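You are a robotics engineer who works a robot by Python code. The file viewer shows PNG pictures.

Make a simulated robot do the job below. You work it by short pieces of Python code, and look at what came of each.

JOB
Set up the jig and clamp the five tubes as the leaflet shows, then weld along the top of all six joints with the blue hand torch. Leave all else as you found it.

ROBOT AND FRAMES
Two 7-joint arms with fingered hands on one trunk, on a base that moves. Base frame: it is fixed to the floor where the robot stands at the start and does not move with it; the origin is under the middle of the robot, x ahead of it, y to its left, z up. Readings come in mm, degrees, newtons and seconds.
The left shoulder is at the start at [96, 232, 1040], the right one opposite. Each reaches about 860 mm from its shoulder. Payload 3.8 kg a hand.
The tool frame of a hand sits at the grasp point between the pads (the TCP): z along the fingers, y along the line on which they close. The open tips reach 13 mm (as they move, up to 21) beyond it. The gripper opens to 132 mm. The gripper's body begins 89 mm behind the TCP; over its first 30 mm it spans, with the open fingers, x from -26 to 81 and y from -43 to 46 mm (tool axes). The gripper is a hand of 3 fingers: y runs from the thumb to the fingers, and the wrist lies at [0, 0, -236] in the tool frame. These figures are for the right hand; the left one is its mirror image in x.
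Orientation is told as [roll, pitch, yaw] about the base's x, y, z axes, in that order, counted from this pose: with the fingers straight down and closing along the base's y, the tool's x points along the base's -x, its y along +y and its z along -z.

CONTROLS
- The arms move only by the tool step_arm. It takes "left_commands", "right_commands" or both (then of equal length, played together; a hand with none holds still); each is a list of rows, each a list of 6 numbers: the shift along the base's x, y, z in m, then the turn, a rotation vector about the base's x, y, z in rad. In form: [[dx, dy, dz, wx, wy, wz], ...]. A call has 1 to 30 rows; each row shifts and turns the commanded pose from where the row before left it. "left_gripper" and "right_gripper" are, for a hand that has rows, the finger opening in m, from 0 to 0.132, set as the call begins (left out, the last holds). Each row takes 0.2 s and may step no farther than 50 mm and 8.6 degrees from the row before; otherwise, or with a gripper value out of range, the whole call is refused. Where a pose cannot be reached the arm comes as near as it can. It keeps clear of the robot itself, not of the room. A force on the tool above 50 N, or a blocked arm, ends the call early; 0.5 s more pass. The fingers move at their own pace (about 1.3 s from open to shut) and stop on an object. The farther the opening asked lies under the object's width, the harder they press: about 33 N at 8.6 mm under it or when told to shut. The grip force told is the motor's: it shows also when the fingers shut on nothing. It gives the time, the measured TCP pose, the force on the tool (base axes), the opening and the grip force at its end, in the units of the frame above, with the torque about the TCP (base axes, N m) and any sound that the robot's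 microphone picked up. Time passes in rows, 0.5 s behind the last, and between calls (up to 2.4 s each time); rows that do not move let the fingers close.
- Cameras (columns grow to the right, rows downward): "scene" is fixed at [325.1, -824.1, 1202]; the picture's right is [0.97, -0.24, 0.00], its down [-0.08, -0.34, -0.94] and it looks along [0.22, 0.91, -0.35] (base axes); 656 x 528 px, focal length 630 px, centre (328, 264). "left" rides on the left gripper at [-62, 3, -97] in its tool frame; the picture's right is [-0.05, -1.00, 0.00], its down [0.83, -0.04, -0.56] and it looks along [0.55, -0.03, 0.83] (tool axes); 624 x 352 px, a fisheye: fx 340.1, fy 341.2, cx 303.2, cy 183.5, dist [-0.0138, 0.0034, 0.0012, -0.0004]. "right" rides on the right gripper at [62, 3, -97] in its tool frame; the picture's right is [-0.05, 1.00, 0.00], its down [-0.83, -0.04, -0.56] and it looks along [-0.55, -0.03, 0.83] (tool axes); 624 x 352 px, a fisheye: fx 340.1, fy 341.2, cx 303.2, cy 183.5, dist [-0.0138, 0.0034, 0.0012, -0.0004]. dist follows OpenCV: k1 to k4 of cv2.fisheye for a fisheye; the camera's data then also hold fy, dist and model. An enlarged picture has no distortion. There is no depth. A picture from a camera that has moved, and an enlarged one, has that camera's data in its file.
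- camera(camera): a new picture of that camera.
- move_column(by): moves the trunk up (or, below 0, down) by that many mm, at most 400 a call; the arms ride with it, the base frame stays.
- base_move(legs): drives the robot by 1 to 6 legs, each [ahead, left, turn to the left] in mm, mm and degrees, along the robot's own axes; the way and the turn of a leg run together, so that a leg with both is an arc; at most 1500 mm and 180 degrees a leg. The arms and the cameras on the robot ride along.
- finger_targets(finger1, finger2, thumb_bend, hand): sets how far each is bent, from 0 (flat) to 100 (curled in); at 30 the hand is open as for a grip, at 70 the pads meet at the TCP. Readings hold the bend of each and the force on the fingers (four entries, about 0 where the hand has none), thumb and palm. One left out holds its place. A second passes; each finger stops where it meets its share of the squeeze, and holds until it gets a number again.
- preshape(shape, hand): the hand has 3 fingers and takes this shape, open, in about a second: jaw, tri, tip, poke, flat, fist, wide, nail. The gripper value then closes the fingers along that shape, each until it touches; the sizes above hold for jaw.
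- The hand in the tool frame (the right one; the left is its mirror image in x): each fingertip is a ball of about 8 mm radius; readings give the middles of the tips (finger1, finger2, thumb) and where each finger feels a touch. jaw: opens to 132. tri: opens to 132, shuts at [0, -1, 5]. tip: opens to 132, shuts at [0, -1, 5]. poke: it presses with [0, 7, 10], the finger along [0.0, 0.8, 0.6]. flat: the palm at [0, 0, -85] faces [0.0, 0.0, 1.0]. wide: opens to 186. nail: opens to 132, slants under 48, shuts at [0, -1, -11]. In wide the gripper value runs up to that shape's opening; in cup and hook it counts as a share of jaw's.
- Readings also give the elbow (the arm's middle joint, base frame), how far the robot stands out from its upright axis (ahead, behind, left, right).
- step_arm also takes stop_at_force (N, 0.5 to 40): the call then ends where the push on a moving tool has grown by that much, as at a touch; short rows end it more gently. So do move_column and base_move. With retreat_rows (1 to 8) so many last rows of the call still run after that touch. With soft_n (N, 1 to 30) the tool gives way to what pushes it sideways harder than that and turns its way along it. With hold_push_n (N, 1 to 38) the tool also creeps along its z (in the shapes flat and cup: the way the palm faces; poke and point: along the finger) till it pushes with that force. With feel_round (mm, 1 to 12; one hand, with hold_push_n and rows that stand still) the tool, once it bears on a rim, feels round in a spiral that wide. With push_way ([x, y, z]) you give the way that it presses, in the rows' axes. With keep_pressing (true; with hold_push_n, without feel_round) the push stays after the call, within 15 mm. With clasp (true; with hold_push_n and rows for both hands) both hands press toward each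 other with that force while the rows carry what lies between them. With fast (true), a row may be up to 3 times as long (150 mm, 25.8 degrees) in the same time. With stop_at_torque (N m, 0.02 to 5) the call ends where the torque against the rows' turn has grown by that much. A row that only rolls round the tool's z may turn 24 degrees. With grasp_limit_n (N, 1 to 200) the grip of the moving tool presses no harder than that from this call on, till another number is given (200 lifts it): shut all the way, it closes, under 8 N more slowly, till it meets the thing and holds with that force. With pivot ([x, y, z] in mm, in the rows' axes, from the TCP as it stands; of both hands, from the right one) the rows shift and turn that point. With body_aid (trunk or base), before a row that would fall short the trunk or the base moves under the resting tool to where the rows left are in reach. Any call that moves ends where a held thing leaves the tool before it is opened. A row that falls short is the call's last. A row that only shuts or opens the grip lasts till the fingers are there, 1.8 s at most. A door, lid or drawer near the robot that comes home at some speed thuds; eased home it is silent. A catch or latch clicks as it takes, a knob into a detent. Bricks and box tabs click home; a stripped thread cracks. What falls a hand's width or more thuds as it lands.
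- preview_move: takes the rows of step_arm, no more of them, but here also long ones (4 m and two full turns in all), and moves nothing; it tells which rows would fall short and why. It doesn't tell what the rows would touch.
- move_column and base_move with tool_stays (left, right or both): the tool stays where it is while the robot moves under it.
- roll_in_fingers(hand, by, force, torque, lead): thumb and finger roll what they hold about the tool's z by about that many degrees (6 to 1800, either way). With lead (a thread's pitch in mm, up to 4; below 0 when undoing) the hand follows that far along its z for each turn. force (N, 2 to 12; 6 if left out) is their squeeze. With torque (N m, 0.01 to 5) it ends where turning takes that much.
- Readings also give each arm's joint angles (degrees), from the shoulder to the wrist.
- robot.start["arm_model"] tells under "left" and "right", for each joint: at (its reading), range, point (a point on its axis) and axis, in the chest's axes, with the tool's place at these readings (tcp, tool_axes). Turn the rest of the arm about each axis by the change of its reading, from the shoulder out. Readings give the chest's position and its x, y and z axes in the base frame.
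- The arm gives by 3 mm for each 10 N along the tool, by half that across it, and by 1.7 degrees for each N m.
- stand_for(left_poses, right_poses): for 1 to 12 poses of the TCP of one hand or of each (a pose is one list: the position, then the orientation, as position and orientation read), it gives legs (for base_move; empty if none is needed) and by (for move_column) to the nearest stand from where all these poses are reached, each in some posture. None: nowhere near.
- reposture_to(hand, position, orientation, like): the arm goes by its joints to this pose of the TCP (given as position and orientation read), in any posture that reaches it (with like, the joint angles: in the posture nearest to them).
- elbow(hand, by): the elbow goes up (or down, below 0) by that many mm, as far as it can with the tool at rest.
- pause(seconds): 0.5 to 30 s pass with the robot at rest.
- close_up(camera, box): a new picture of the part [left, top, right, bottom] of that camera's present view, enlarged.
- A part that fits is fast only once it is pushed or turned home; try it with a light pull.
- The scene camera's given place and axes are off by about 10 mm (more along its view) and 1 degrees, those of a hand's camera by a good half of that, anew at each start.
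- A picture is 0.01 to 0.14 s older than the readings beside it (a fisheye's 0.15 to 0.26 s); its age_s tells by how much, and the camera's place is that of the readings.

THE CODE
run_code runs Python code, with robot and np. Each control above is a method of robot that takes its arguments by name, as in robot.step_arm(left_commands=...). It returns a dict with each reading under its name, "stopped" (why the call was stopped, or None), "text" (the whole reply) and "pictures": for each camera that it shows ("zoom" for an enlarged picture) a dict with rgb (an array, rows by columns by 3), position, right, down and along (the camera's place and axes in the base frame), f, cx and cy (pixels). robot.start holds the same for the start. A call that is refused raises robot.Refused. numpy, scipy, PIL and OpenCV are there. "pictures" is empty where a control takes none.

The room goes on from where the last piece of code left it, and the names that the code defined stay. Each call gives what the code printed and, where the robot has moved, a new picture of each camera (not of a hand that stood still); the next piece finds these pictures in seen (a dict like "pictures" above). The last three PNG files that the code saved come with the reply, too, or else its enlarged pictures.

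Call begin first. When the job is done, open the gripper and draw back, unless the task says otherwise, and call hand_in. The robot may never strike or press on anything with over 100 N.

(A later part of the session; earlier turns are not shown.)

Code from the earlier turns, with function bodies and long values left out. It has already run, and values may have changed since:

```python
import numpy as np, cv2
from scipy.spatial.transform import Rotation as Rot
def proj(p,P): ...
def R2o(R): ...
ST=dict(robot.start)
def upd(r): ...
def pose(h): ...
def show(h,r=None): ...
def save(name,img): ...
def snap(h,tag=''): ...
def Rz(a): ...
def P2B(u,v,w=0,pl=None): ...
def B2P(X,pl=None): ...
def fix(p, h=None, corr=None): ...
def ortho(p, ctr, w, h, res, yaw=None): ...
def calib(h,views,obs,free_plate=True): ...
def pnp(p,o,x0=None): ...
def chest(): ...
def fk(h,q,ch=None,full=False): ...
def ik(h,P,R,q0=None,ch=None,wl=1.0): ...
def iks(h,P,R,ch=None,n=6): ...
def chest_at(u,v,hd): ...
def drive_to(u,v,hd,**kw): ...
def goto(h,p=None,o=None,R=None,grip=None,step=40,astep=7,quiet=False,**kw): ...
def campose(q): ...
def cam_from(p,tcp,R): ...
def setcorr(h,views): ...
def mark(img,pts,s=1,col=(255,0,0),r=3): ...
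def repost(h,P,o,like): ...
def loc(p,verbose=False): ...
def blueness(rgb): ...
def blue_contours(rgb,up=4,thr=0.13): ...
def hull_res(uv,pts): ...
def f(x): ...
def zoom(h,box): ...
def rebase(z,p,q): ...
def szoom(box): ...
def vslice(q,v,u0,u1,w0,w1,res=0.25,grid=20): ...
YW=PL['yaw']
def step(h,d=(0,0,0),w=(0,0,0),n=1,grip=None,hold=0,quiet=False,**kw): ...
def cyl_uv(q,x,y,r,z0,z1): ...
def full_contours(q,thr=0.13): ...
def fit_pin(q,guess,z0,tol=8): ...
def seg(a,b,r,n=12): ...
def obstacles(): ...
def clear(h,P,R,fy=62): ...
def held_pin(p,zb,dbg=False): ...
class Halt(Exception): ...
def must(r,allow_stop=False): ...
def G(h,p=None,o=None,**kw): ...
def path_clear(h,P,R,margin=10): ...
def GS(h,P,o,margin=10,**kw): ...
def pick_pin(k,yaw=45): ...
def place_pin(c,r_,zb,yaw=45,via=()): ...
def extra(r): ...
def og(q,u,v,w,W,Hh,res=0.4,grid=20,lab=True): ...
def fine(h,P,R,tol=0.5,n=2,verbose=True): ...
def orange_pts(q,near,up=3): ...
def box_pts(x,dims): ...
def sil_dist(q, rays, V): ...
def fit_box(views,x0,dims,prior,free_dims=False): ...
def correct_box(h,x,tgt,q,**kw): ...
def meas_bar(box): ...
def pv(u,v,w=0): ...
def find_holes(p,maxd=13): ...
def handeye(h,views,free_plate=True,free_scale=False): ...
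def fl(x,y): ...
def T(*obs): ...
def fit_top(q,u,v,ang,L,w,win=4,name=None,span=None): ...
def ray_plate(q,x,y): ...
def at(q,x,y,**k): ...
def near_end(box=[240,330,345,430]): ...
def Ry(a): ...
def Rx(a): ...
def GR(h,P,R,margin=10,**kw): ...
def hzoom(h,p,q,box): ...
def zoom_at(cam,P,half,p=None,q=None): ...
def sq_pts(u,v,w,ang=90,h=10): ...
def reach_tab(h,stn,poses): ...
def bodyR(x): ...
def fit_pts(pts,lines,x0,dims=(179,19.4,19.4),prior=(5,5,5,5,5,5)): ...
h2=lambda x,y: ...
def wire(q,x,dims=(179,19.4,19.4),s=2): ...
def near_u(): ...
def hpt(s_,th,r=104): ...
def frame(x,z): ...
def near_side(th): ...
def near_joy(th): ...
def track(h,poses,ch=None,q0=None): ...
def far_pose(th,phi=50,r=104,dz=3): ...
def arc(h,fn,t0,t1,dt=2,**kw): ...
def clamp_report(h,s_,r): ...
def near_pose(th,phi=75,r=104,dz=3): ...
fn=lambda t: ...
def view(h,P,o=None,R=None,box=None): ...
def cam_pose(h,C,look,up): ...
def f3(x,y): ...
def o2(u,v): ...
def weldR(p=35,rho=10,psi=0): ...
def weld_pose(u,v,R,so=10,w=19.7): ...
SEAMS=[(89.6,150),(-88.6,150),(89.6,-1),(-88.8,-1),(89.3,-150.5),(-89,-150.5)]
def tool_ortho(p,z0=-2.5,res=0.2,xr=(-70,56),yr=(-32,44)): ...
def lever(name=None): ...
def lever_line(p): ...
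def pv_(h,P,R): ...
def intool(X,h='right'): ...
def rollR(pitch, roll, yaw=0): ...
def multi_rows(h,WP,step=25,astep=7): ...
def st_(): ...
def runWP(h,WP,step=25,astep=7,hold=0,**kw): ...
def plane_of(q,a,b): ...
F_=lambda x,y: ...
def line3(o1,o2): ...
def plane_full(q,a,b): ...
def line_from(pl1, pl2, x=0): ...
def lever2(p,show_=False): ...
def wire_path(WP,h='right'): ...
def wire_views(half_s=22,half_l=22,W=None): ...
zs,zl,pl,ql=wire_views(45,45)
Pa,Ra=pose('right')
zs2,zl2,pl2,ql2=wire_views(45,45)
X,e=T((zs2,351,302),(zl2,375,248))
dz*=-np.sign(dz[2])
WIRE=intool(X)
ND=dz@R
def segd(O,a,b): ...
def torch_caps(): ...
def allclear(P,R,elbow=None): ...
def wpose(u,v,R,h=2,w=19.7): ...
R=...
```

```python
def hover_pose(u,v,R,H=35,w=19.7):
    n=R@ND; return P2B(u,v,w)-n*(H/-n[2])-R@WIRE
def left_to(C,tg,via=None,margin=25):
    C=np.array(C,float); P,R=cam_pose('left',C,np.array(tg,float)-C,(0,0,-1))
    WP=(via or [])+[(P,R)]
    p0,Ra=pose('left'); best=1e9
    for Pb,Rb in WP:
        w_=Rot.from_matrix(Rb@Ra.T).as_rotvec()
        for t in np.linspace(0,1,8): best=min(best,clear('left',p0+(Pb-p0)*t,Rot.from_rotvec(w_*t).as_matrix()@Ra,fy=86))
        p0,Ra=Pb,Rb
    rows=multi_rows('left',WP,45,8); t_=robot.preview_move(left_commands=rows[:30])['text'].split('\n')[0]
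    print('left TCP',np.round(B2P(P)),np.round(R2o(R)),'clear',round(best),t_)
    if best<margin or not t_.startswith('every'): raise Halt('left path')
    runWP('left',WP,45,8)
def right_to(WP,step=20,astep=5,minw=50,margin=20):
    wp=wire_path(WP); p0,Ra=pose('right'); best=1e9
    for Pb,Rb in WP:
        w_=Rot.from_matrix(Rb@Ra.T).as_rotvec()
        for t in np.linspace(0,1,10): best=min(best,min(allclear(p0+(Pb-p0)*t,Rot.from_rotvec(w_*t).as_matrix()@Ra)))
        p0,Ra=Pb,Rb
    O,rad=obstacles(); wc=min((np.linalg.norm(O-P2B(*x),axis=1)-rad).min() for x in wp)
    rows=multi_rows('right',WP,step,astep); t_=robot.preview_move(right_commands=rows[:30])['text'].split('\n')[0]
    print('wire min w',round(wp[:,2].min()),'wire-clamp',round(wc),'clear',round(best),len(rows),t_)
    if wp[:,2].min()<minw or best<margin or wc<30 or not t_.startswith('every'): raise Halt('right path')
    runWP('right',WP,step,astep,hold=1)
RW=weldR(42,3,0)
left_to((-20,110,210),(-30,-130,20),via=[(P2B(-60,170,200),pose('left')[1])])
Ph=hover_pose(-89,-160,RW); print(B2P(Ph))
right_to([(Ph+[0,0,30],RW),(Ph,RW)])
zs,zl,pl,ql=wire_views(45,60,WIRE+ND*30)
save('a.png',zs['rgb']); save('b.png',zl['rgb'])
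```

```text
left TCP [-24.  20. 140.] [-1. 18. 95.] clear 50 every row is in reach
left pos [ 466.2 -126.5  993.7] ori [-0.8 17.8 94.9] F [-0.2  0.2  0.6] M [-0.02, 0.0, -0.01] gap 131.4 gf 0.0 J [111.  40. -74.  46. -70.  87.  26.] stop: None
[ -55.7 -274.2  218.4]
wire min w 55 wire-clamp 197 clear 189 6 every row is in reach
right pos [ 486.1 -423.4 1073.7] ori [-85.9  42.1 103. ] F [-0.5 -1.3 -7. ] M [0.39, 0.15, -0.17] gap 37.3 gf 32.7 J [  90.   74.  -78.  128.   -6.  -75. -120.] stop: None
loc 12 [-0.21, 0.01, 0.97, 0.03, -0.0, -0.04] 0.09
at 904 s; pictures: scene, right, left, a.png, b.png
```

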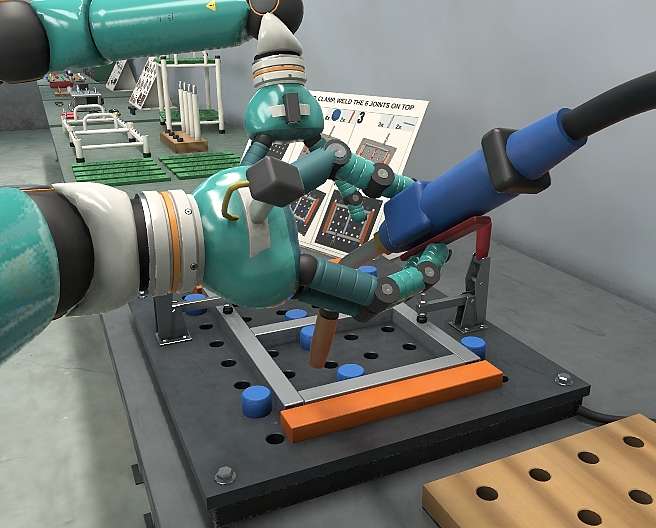

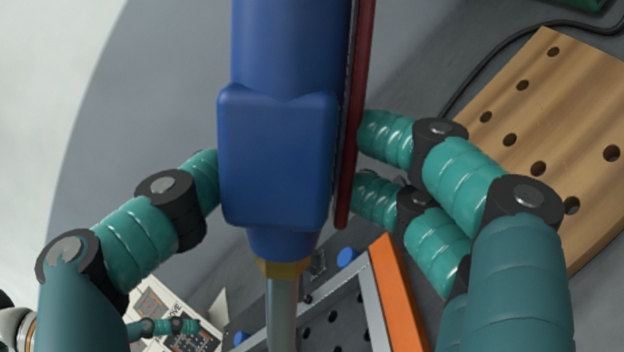

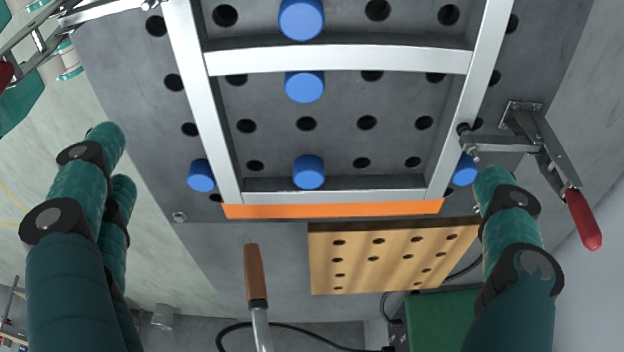

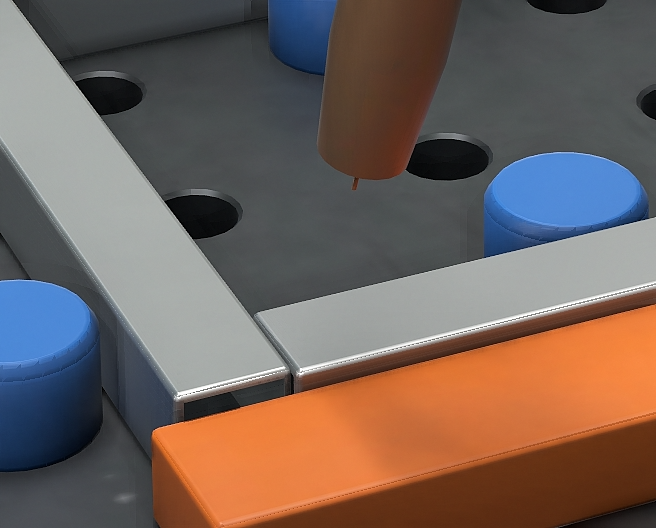

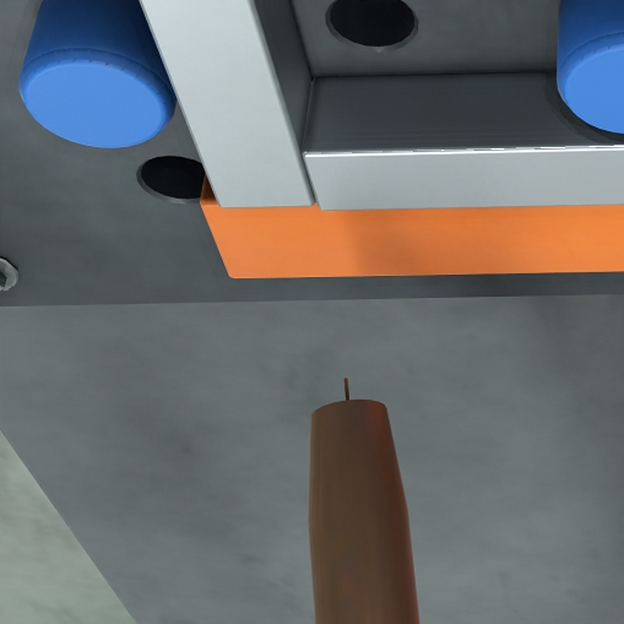

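```python
np.set_printoptions(precision=2)
X,e=T((zs,355,189),(zl,346,378)); print('wire',X,e,intool(X))
print('outer',T((zs,291,372),(zl,317,207)),'inner',T((zs,254,315),(zl,303,153)))
print(at(zs,291,372,w=19.7),at(zs,254,315,w=19.7),at(zl,317,207,w=19.7),at(zl,303,153,w=19.7))
ims=[]
for (u,v) in SEAMS[2:]:
    z=zoom_at('left',P2B(u,v,19.7),26,pl,ql); ims.append(og(z,u,v,19.7,36,36,0.1,5))
save('a.png',np.vstack([np.hstack([ims[0],ims[2]]),np.hstack([ims[1],ims[3]])]))
```

```text
wire [ -81.2  -166.92   55.13] [0.5, 0.5] [-190.48   49.94  -16.72]
outer (array([ -89.3 , -159.37,   20.21]), [0.5, 0.5]) inner (array([ -88.57, -141.28,   20.17]), [0.3, 0.3])
[ -89.49 -158.54   19.7 ] [ -88.56 -140.53   19.7 ] [ -89.04 -160.33   19.7 ] [ -88.5  -142.01   19.7 ]
at 904 s; pictures: a.png
```

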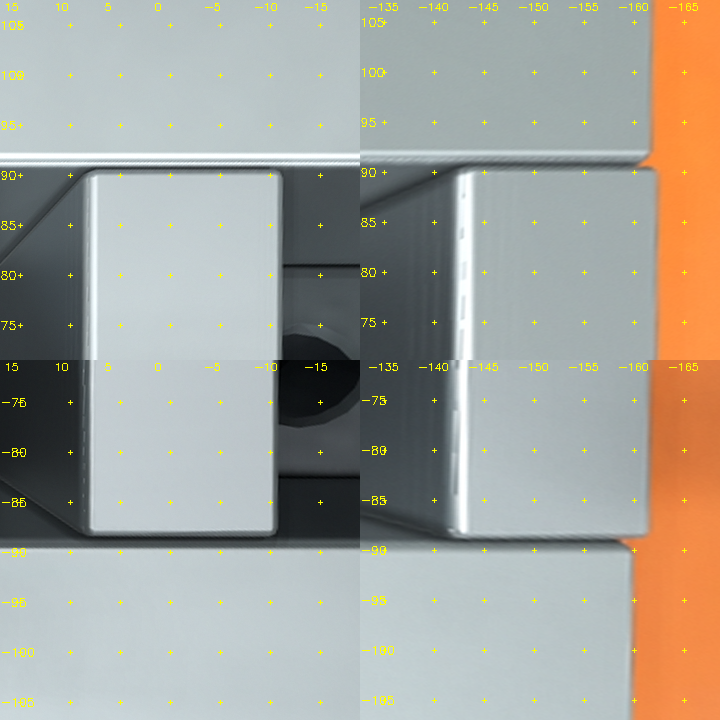

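```python
WLOG=[]
def weld(A,B,Xw,h=2.0,w=20.0,speed=6.2,s0=1,s1=1,up=33):
    A=np.array([A[0],A[1],w+h]); B=np.array([B[0],B[1],w+h])
    d=A-np.array(Xw); n=int(round(np.linalg.norm(B-A)/speed/0.2))
    row=lambda x:[float(t)/1000 for t in pv(*x)]+[0.,0.,0.]
    lat=np.array([d[0],d[1],0]); dz=np.array([0,0,d[2]])
    rows=[row(lat*0.6+dz*0.35),row(lat*0.4+dz*0.4),row(dz*0.25)]+[row((0,0,0))]*s0+[row((B-A)/n)]*n+[row((0,0,0))]*s1+[row((0,0,up/2))]*2
    assert len(rows)<=30,len(rows)
    t_=robot.preview_move(right_commands=rows)['text'].split('\n')[0]
    if not t_.startswith('every'): raise Halt(t_)
    t0=ST['time_s']; P0=B2P(pose('right')[0])
    r=upd(robot.step_arm(right_commands=rows))
    if r['stopped']:
        upd(robot.step_arm(right_commands=[row((0,0,15))]*2))
    show('right',r); print(extra(r),'rows',len(rows),'dt',round(r['time_s']-t0,2),'moved',B2P(pose('right')[0])-P0,'want',B+[0,0,up]-np.array(Xw))
    WLOG.append((A,B,r['text'])); return r
WIRE=intool(X)
r=weld((-88.9,-159.7),(-88.8,-141.0),X)
print([l for l in r['text'].split('\n') if not l.startswith(('left_','right_'))])
def look_seam(u,v,name='a.png',scene=True):
    pl=snap('left'); ql=loc(pl,True); z=zoom_at('left',P2B(u,v,20),26,pl,ql)
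    ims=[cv2.resize(z['rgb'],(528,528)),og(z,u,v,20,44,44,44/528,5)]
    if scene:
        zs=zoom_at('scene',P2B(u,v,20),30); ims.append(zs['rgb'])
    save(name,np.hstack(ims)); return z
z=look_seam(-89,-150)
```

```text
right pos [ 475.2 -399.9 1074.6] ori [-86.   41.9 102.7] F [ 0.  -0.6 -7.3] M [0.41, 0.16, -0.18] gap 36.9 gf 32.8 J [  92.   69.  -78.  129.   -5.  -80. -122.] stop: None
{} rows 22 dt 4.9 moved [-6.63 25.04  0.9 ] want [-7.6  25.92 -0.13]
['time_s: 908.6', "right joints allow a turn about the tool's z of: [310.0, -100.0]", 'trunk travel left (down, up): [-431.0, 51.0]', 'robot x, y, heading: [-158.9, -329.7, 9.8]', 'stands out: [736.0, 280.0, 361.0, 528.0]', 'chest position: [-137.3, -326.9, 1132.9]', 'chest axes: [[0.9307, 0.1578, -0.33], [-0.1671, 0.9859, 0.0002], [0.3254, 0.0549, 0.944]]']
loc 13 [-0.47, 0.7, 0.51, 0.07, 0.0, -0.02] 0.1
at 909 s; pictures: scene, right, a.png
```

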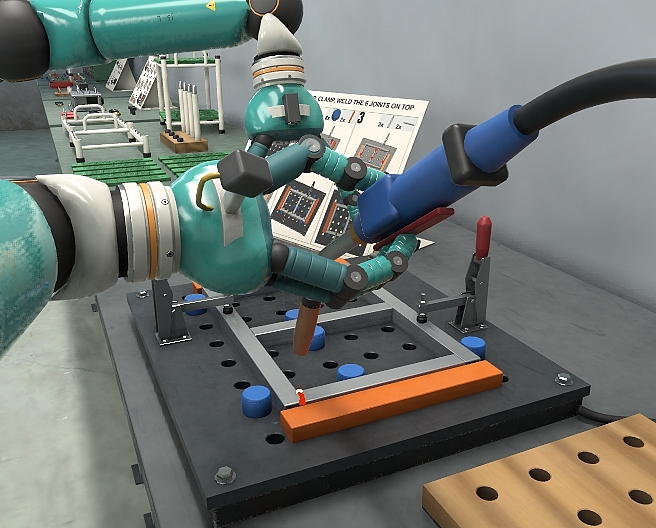

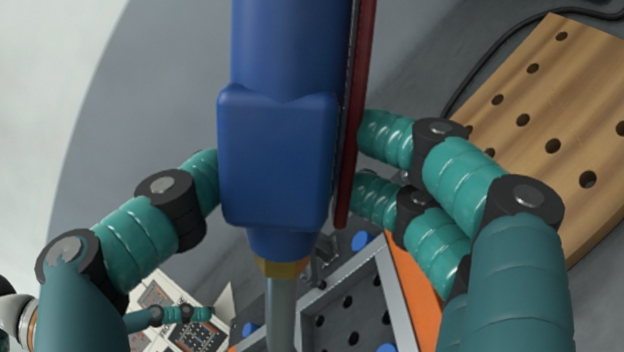

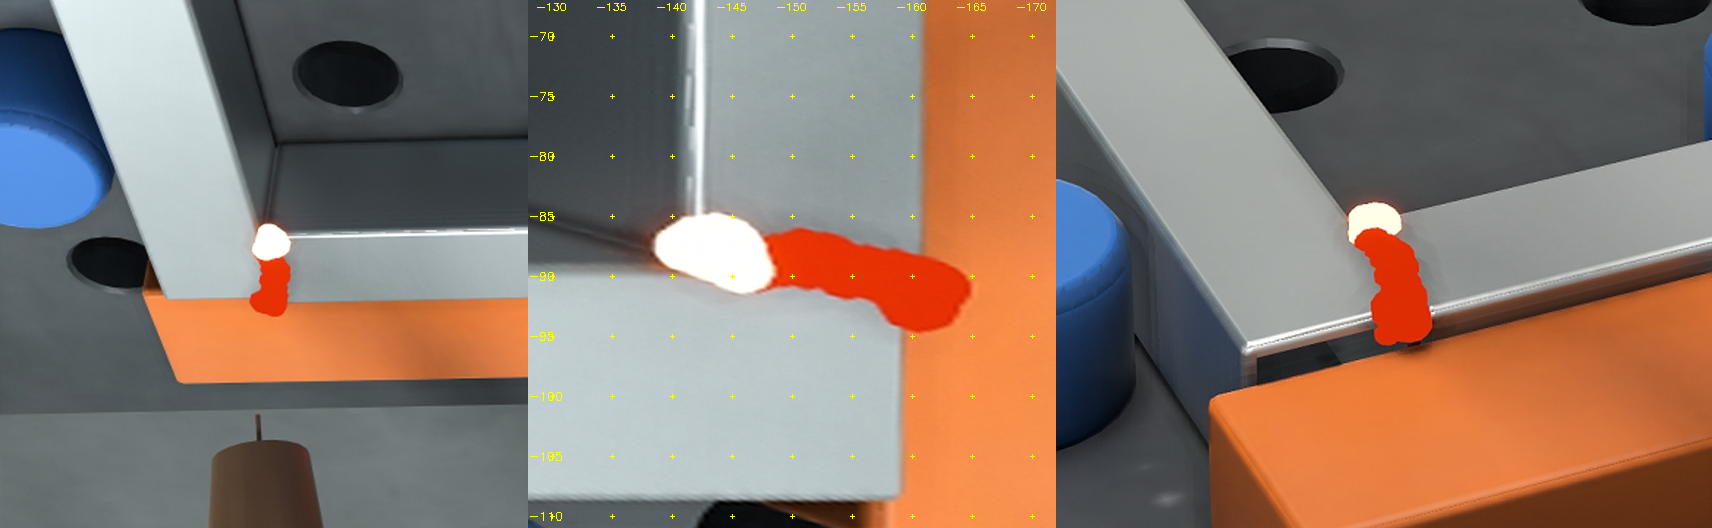

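```python
def tip_in(z,Xg,dbg=None):
    """wire tip in a zoom picture, near the guess Xg (base); copper segmentation in a nozzle-aligned patch"""
    P,R=pose('right'); n=R@ND
    a=proj(z,Xg); b=proj(z,Xg-n*20); d=(b-a); s=np.linalg.norm(d)/20; d/=np.linalg.norm(d); e=np.array([-d[1],d[0]])
    c0=np.array(z['position'],float); pxmm=z['f']/((Xg-c0)@np.array(z['along']))
    res=0.1; T_=np.arange(-8,22,res); S_=np.arange(-14,14,res); SS,TT=np.meshgrid(S_,T_)
    U=a[None,None]+(TT[...,None]*d+SS[...,None]*e)*pxmm
    im=cv2.remap(z['rgb'],U[...,0].astype(np.float32),U[...,1].astype(np.float32),cv2.INTER_CUBIC)
    f=im.astype(np.float32); k=(f[...,0]-f[...,2])/(f.sum(2)+20)
    m=(k>0.06).astype(np.uint8); m=cv2.morphologyEx(m,cv2.MORPH_OPEN,np.ones((25,25),np.uint8))
    nl,lab,st,_=cv2.connectedComponentsWithStats(m); kk=lab[-20,len(S_)//2]
    if kk==0: return None
    m=lab==kk; rows=np.where(m.sum(1)>100)[0]; t_end=rows[0]
    I=rows[rows>t_end+25]; cen=(m[I]*S_).sum(1)/m[I].sum(1); kf=np.polyfit(T_[I],cen,1)
    # wire: strongest copper/dark line ahead of the nozzle
    sc=np.polyval(kf,T_[t_end]-3); j0=int(round((sc-S_[0])/res)); J=np.arange(j0-15,j0+16)
    g=f.mean(2); band=slice(max(0,t_end-35),t_end-18)
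    prof=(k[band][:,J]).mean(0); j=J[np.argmax(cv2.GaussianBlur(prof[None],(0,0),2)[0])]
    line=k[:,j-2:j+3].mean(1)-0.5*(k[:,j-16:j-10].mean(1)+k[:,j+10:j+16].mean(1)); lv=np.median(line[band])
    i=t_end-20
    while i>0 and line[i]>lv*0.5: i-=1
    tip=a+(T_[i]*d+S_[j]*e)*pxmm
    if dbg is not None:
        cv2.drawMarker(im,(int(j),int(i)),(0,255,255),0,12,1); dbg.append(im)
    return tip
def wire_now(dbg=None,scene=True,half=30):
    P,R=pose('right'); Xg=P+R@WIRE; Xc=Xg-R@ND*7
    pl=snap('left'); ql=loc(pl); zl=zoom_at('left',Xc,half,pl,ql); tl=tip_in(zl,Xg,dbg)
    zs=zoom_at('scene',Xc,half) if scene else None; ts=tip_in(zs,Xg,dbg) if scene else None
    if tl is None or ts is None: return None,zl,zs,tl,ts
    X,e=T((zs,*ts),(zl,*tl)); return X,e,zl,zs
dbg=[]; out=[]
def meas(tag):
    o=wire_now(dbg); P,R=pose('right'); Xr=B2P(P+R@WIRE)
    print(tag,o[0],o[1] if o[0] is not None else None,'from readings',Xr,'cmd',CMD); return o[0]
CMD=np.array([-88.8,-141.,55.]); meas('now')
def rel(d,n=1,hold=0):
    global CMD
    step('right',pv(*d),n=n,hold=hold,quiet=True); CMD=CMD+np.array(d)
rel((0,-18.7,33),3); meas('high')
rel((0,0,-33),3,1); meas('down')
for i in range(3): rel((0,6.2,0),5); meas('trav')
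save('a.png',np.hstack(dbg[0::2])); save('b.png',np.hstack(dbg[1::2]))
z=look_seam(-89,-150,'c.png')
```

```text
now [ -85.82 -139.11   55.15] [0.6, 0.6] from readings [ -87.21 -141.19   56.38] cmd [ -88.8 -141.    55. ]
high [ -86.65 -158.     88.74] [0.0, 0.0] from readings [ -87.46 -159.23   89.18] cmd [ -88.8 -159.7   88. ]
down [ -87.06 -159.13   55.24] [0.4, 0.4] from readings [ -87.84 -159.92   57.16] cmd [ -88.8 -159.7   55. ]
trav [ -88.68 -152.12   57.05] [0.4, 0.4] from readings [ -87.37 -152.87   55.98] cmd [ -88.8 -153.5   55. ]
trav [ -89.2  -145.79   56.12] [0.1, 0.1] from readings [ -89.   -147.19   56.68] cmd [ -88.8 -147.3   55. ]
trav [ -89.06 -140.69   57.04] [0.5, 0.5] from readings [ -86.99 -142.63   55.29] cmd [ -88.8 -141.1   55. ]
loc 13 [-0.26, 0.71, 0.28, -0.04, 0.01, -0.03] 0.08
at 916 s; pictures: scene, a.png, b.png, c.png
```

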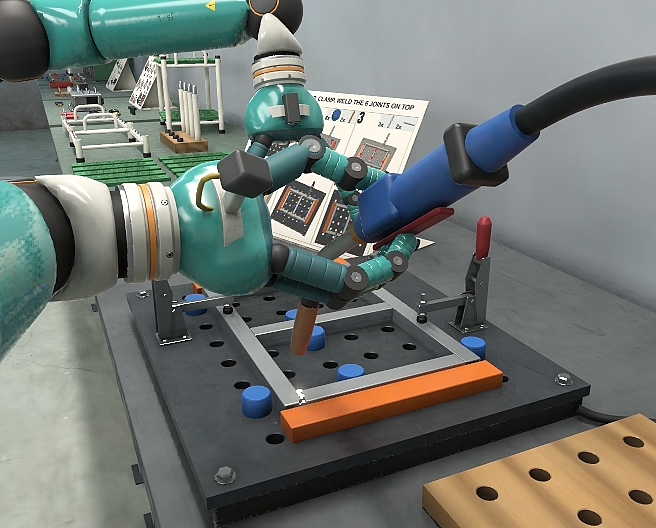

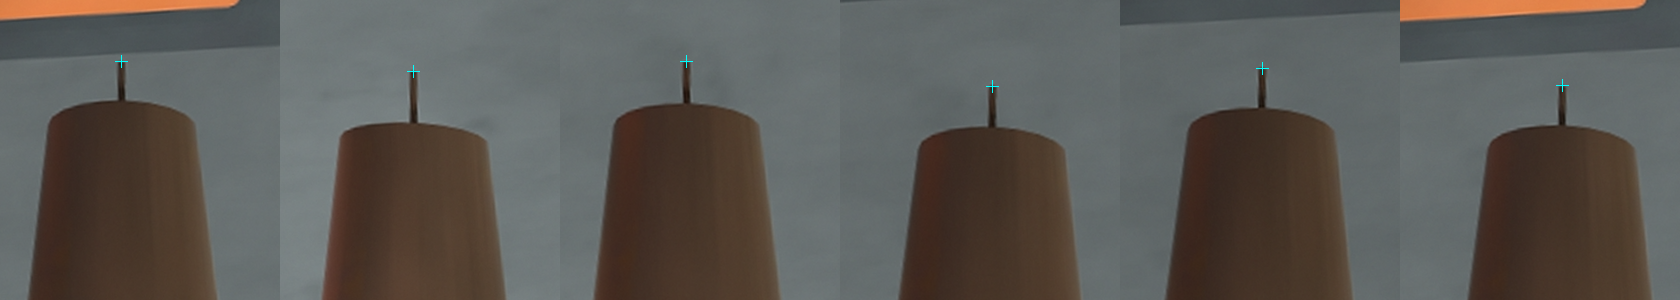

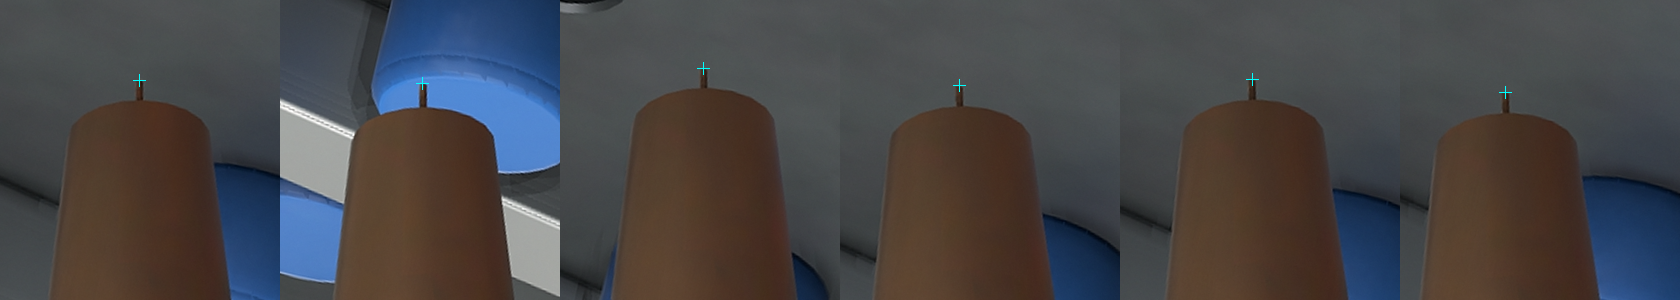

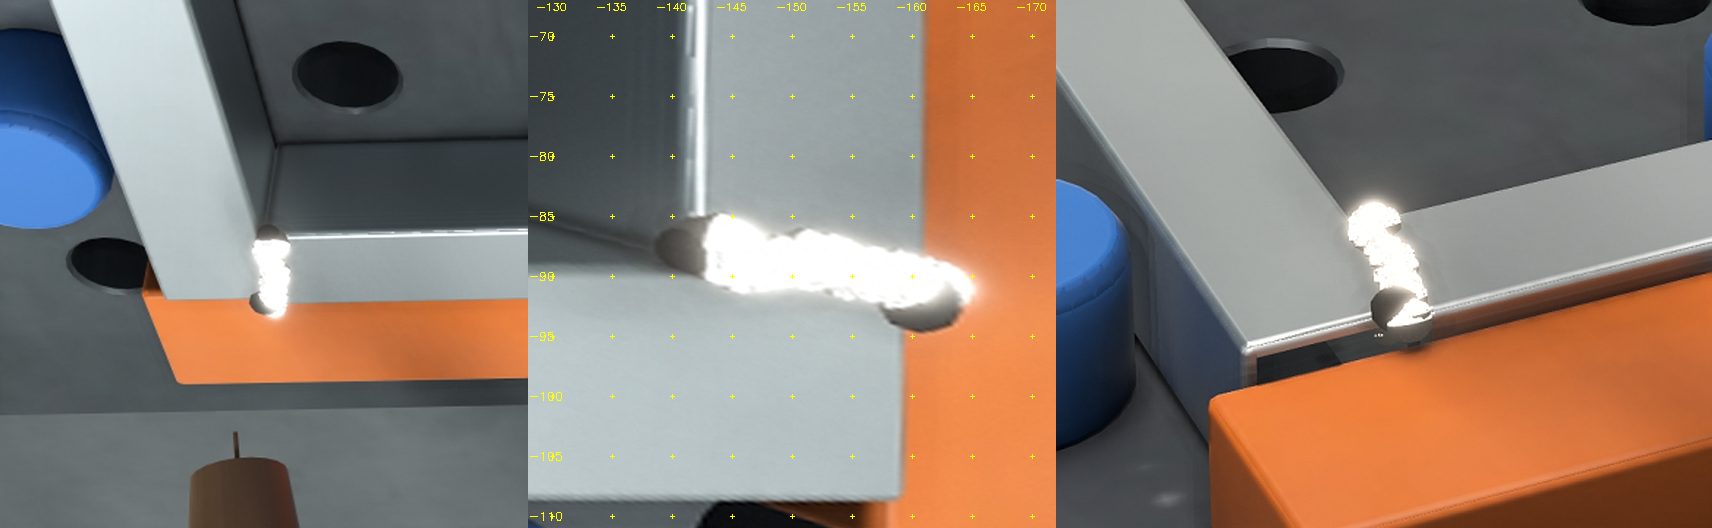

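```python
WIRE=intool(np.array([-89.06,-140.69,57.04]))*0.3+WIRE*0.7; print(WIRE)
def hover_and_measure(u,v,R,H=28,via=None,scene=True):
    Ph=hover_pose(u,v,R,H,w=20)
    right_to((via or [])+[(Ph+[0,0,18],R),(Ph,R)],minw=44)
    dbg=[]; o=wire_now(dbg,scene); 
    P,Rr=pose('right'); n=(Rr@ND)@Rz(YW)
    print('wire',o[0],o[1] if o[0] is not None else o[3:],'readings',B2P(P+Rr@WIRE),'want',B2P(Ph+R@WIRE),'n',n)
    if dbg: save('a.png',np.hstack(dbg))
    return o
o=hover_and_measure(90.2,-160,RW)
z=look_seam(90,-150,'b.png')
```

```text
[-190.58   49.18  -17.37]
wire min w 48 wire-clamp 97 clear 91 11 every row is in reach
right pos [ 657.1 -389.2 1067. ] ori [-86.5  42.  102.3] F [-1.  0. -7.] M [0.42, 0.13, -0.24] gap 36.4 gf 33.4 J [  94.   56.  -78.   84.   -6.  -49. -121.] stop: None
wire [  96.46 -174.34   60.  ] [5.1, 5.1] readings [  94.34 -162.05   48.98] want [  94.76 -164.04   48.  ] n [-0.15  0.14 -0.98]
loc 13 [-0.13, 0.32, -0.26, 0.06, 0.0, -0.02] 0.09
at 919 s; pictures: scene, right, a.png, b.png
```

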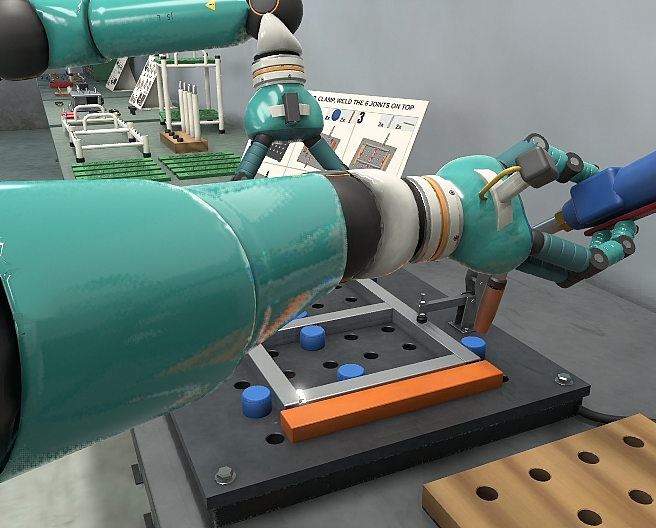

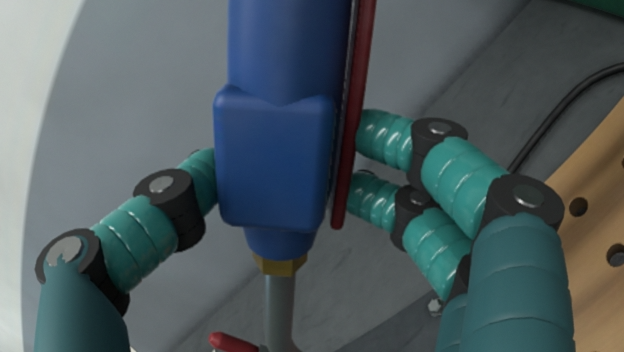

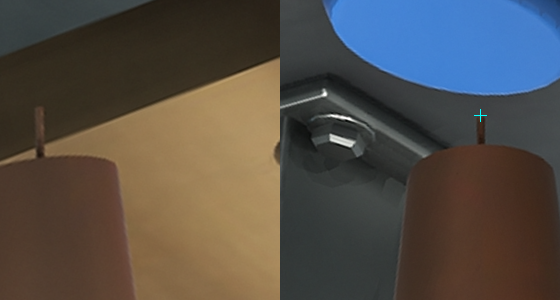

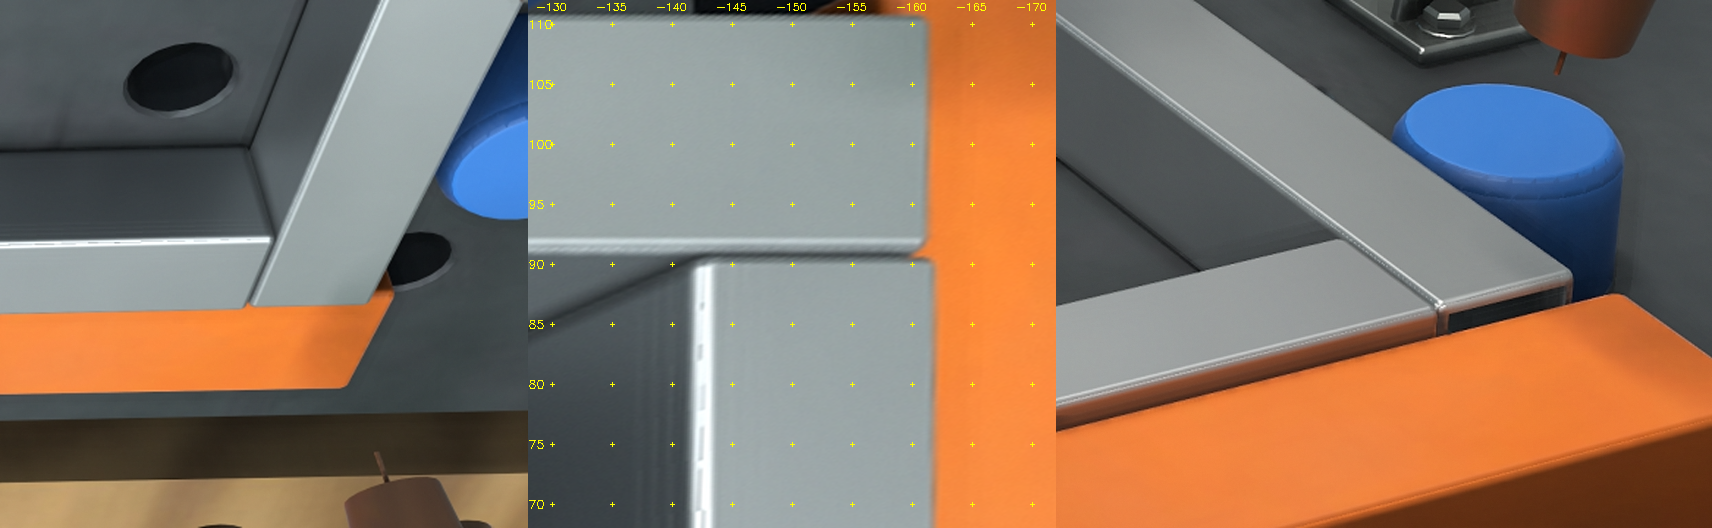

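```python
def patch(z,Xg,res=0.1):
    P,R=pose('right'); n=R@ND
    a=proj(z,Xg); b=proj(z,Xg-n*20); d=(b-a); d/=np.linalg.norm(d); e=np.array([-d[1],d[0]])
    c0=np.array(z['position'],float); pxmm=z['f']/((Xg-c0)@np.array(z['along']))
    T_=np.arange(-12,18,res); S_=np.arange(-15,15,res); SS,TT=np.meshgrid(S_,T_)
    U=a[None,None]+(TT[...,None]*d+SS[...,None]*e)*pxmm
    im=cv2.remap(z['rgb'],U[...,0].astype(np.float32),U[...,1].astype(np.float32),cv2.INTER_CUBIC)
    return im,U
zl,zs=o[2],o[3]
P,R=pose('right'); Xg=P+R@WIRE
# picks in the earlier patches (t from -8, s from -14) -> new patch offsets
iml,Ul=patch(zl,Xg); ims,Us=patch(zs,Xg)
X,e=T((zl,*Ul[107+40,39+10]),(zs,*Us[115+40,201+10])); print(X,e,intool(X))
WIRE=intool(X)
def views(Xg=None,half=26,scene=True):
    P,R=pose('right'); Xg=P+R@WIRE if Xg is None else Xg
    pl=snap('left'); ql=loc(pl,True); zl=zoom_at('left',Xg-R@ND*3,half,pl,ql); V=[(zl,)+patch(zl,Xg)]
    if scene: zs=zoom_at('scene',Xg-R@ND*3,half); V.append((zs,)+patch(zs,Xg))
    return V
def vshow(V,name='a.png'):
    ims=[]
    for z,im,U in V:
        im=cv2.resize(im,(600,600),interpolation=cv2.INTER_CUBIC)
        for k in range(0,600,100): cv2.putText(im,str(k),(k,10),0,0.35,(255,255,0),1); cv2.putText(im,str(k),(0,k+4),0,0.35,(255,255,0),1)
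        ims.append(im)
    save(name,np.hstack(ims))
def vpick(V,*picks):
    X,e=T(*[(z,*U[int(round(y/2)),int(round(x/2))]) for (z,im,U),(x,y) in zip(V,picks)]); print('wire',X,e,'tool',intool(X)); return X
Pb=P2B(*X); V0=views(Pb); upd(robot.pause(seconds=2)); show('right'); V=views(Pb); vshow(V0,'a.png'); vshow(V,'b.png')
print('M tool',np.round(np.array(ST['right_moment'])@R*100))
```

```text
[ 104.09 -160.87   48.25] [0.4, 0.4] [-191.66   48.6    -7.6 ]
loc 12 [-0.1, 0.35, -0.24, 0.05, 0.02, -0.03] 0.07
right pos [ 657.2 -389.4 1066.6] ori [-86.4  41.8 102.4] F [-0.9 -0.2 -7. ] M [0.42, 0.08, -0.21] gap 36.4 gf 32.8 J [  94.   56.  -78.   84.   -6.  -49. -121.] stop: None
loc 13 [-0.3, 0.78, 0.17, 0.03, 0.01, -0.02] 0.09
M tool [-13.  14.  44.]
at 921 s; pictures: scene, a.png, b.png
```

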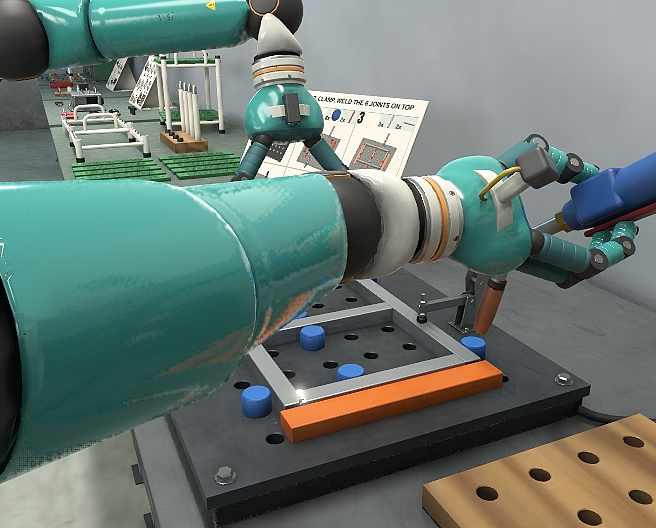

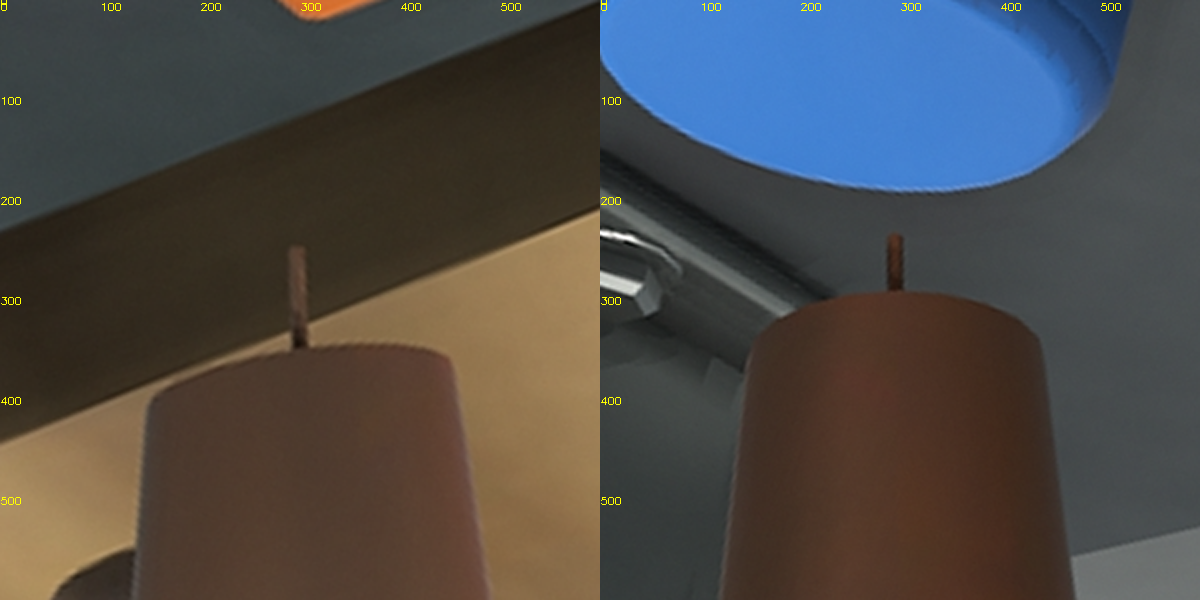

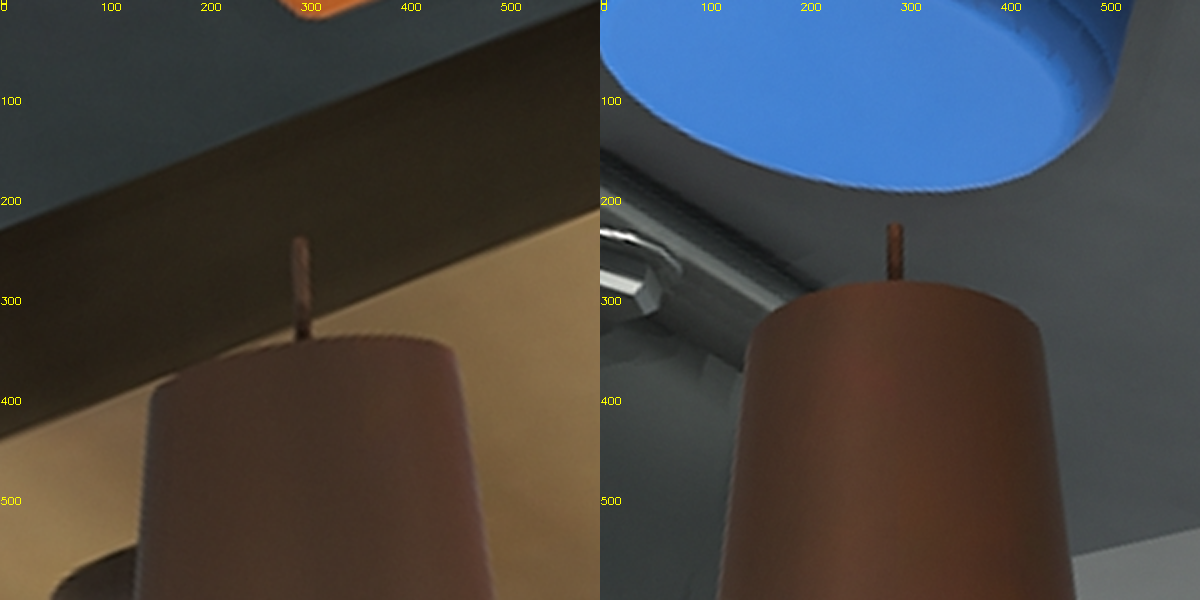

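```python
X=vpick(V,(291,237),(286,224)); WIRE=intool(X)
ND0=ND.copy(); W0=np.array([-191.48,49.52,-18.99])
def upd_nd():
    global ND
    a=np.degrees((WIRE[2]-W0[2])/191.5); ND=Ry(a)@ND0
    if (Ry(a)@W0)[2]*np.sign(a)<W0[2]*np.sign(a): ND=Ry(-a)@ND0
upd_nd(); print(ND)
def nplate(): return (pose('right')[1]@ND)@Rz(YW)
def correct(X,u,v,H=27,w=20):
    n=nplate(); tgt=np.array([u,v,w])-n*H/-n[2]; d=tgt-X; print('correct',d)
    step('right',pv(*d),n=max(2,int(np.linalg.norm(d)/4)),hold=2,quiet=True); return tgt
tg=correct(X,90.2,-160)
V=views(P2B(*tg)); vshow(V)
zs=zoom_at('scene',P2B(90,-150,20),22); save('b.png',zs['rgb'])
```

```text
wire [ 103.88 -160.27   47.84] [0.5, 0.5] tool [-192.13   48.73   -7.55]
[-0.77  0.64 -0.06]
correct [-10.72  -3.78  -0.84]
loc 12 [-0.78, 0.68, 0.31, -0.05, -0.09, 0.01] 0.09
at 921 s; pictures: scene, right, a.png, b.png
```

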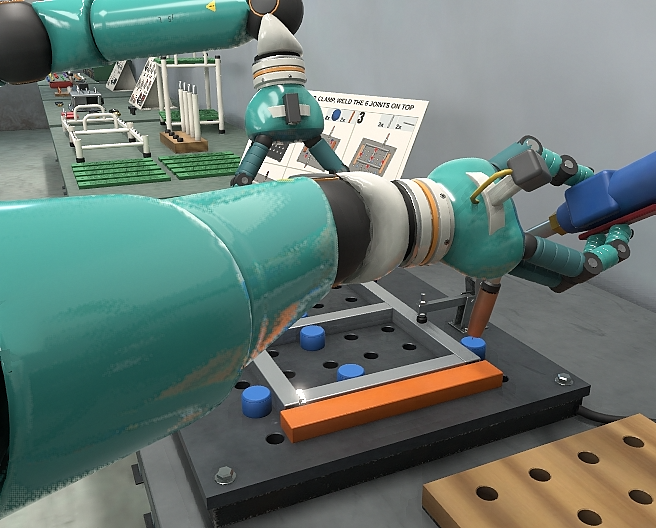

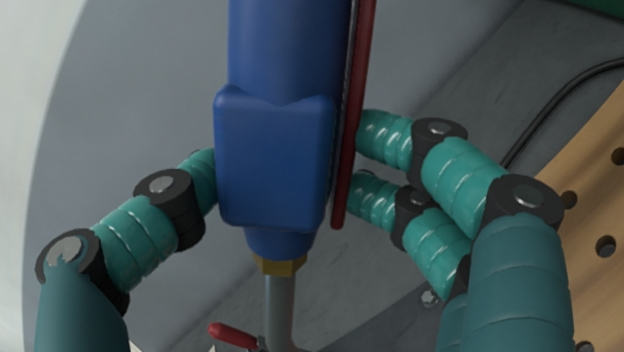

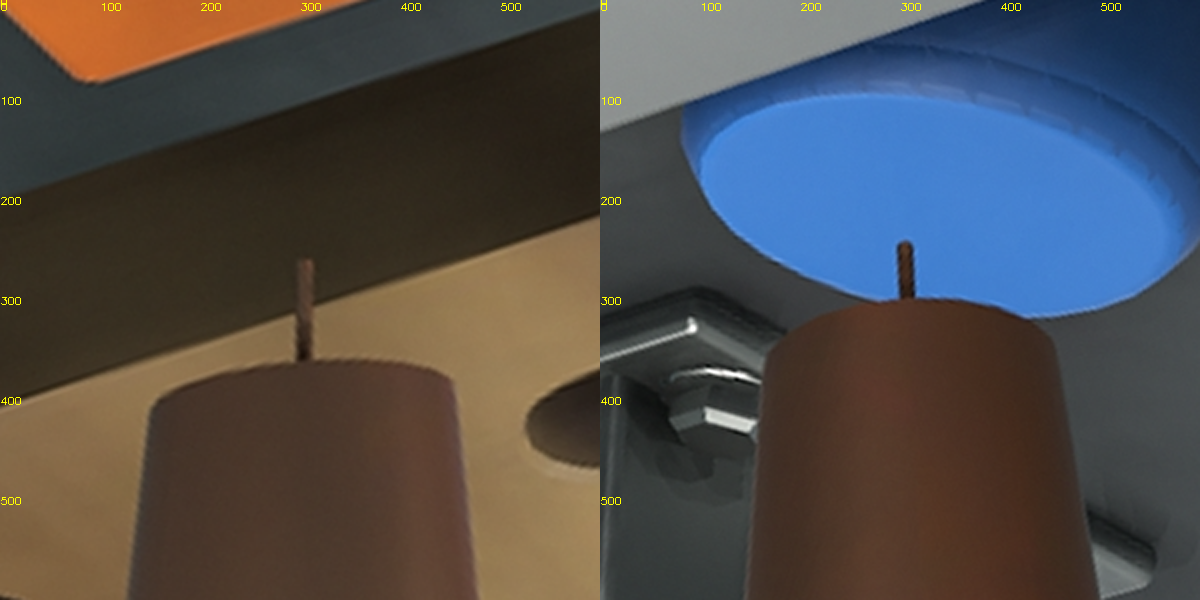

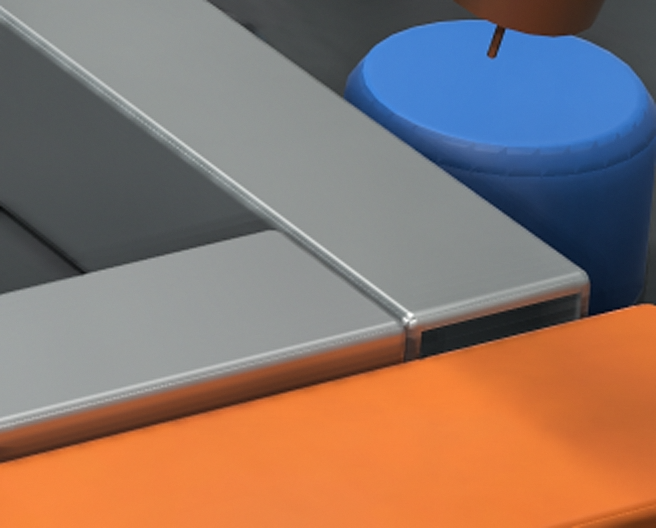

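```python
X=vpick(V,(305,260),(305,241)); print(at(zs,408,320,w=20),at(zs,275,230,w=20))
def weld2(A,B,Xw,h=2.0,w=20.0,speed=6.0,s0=1,s1=1,up=32):
    n_=nplate(); ax=-n_/-n_[2]          # up the nozzle axis, per mm of height
    A=np.array([A[0],A[1],w])+ax*h; B=np.array([B[0],B[1],w])+ax*h
    d=A-np.array(Xw); n=int(round(np.linalg.norm(B-A)/speed/0.2))
    along=ax*d[2]; lat=d-along; print('lateral fix',lat)
    assert np.linalg.norm(lat)<4 and -40<d[2]<-15
    row=lambda x:[float(t)/1000 for t in pv(*x)]+[0.,0.,0.]
    rows=[row(lat+along*0.15),row(along*0.55),row(along*0.3)]+[row((0,0,0))]*s0+[row((B-A)/n)]*n+[row((0,0,0))]*s1+[row(ax*up*0.7),row(ax*up*0.3)]
    assert len(rows)<=30,len(rows)
    t_=robot.preview_move(right_commands=rows)['text'].split('\n')[0]
    if not t_.startswith('every'): raise Halt(t_)
    t0=ST['time_s']; P0=B2P(pose('right')[0])
    r=upd(robot.step_arm(right_commands=rows))
    if r['stopped']: upd(robot.step_arm(right_commands=[row((0,0,15))]*2))
    show('right',r); print(extra(r),'rows',len(rows),'dt',round(r['time_s']-t0,2),'moved',B2P(pose('right')[0])-P0,'want',B+ax*up-np.array(Xw))
    WLOG.append((A,B,r['text'])); return r
r=weld2((90.3,-160.0),(90.3,-142.3),X)
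z=look_seam(90,-150,'a.png')
upd(robot.pause(seconds=6)); z=look_seam(90,-150,'b.png')
```

```text
wire [  93.09 -164.75   47.52] [0.3, 0.3] tool [-193.24   46.82   -9.47]
[  90.55 -159.64   20.  ] [  89.54 -141.31   20.  ]
lateral fix [0.22 0.77 0.  ]
right pos [ 646.2 -378.4 1072.6] ori [-86.3  41.9 102.3] F [-1.3 -0.9 -7.2] M [0.37, 0.07, -0.25] gap 36.7 gf 33.2 J [  96.   56.  -76.   88.   -3.  -52. -124.] stop: None
{} rows 22 dt 4.8 moved [ 0.03 18.48  6.5 ] want [ 0.93 17.53  6.48]
loc 13 [-0.37, 0.73, 0.37, 0.03, 0.01, -0.02] 0.1
loc 12 [-0.25, 0.82, 0.2, 0.03, 0.04, -0.04] 0.08
at 932 s; pictures: scene, right, a.png, b.png
```

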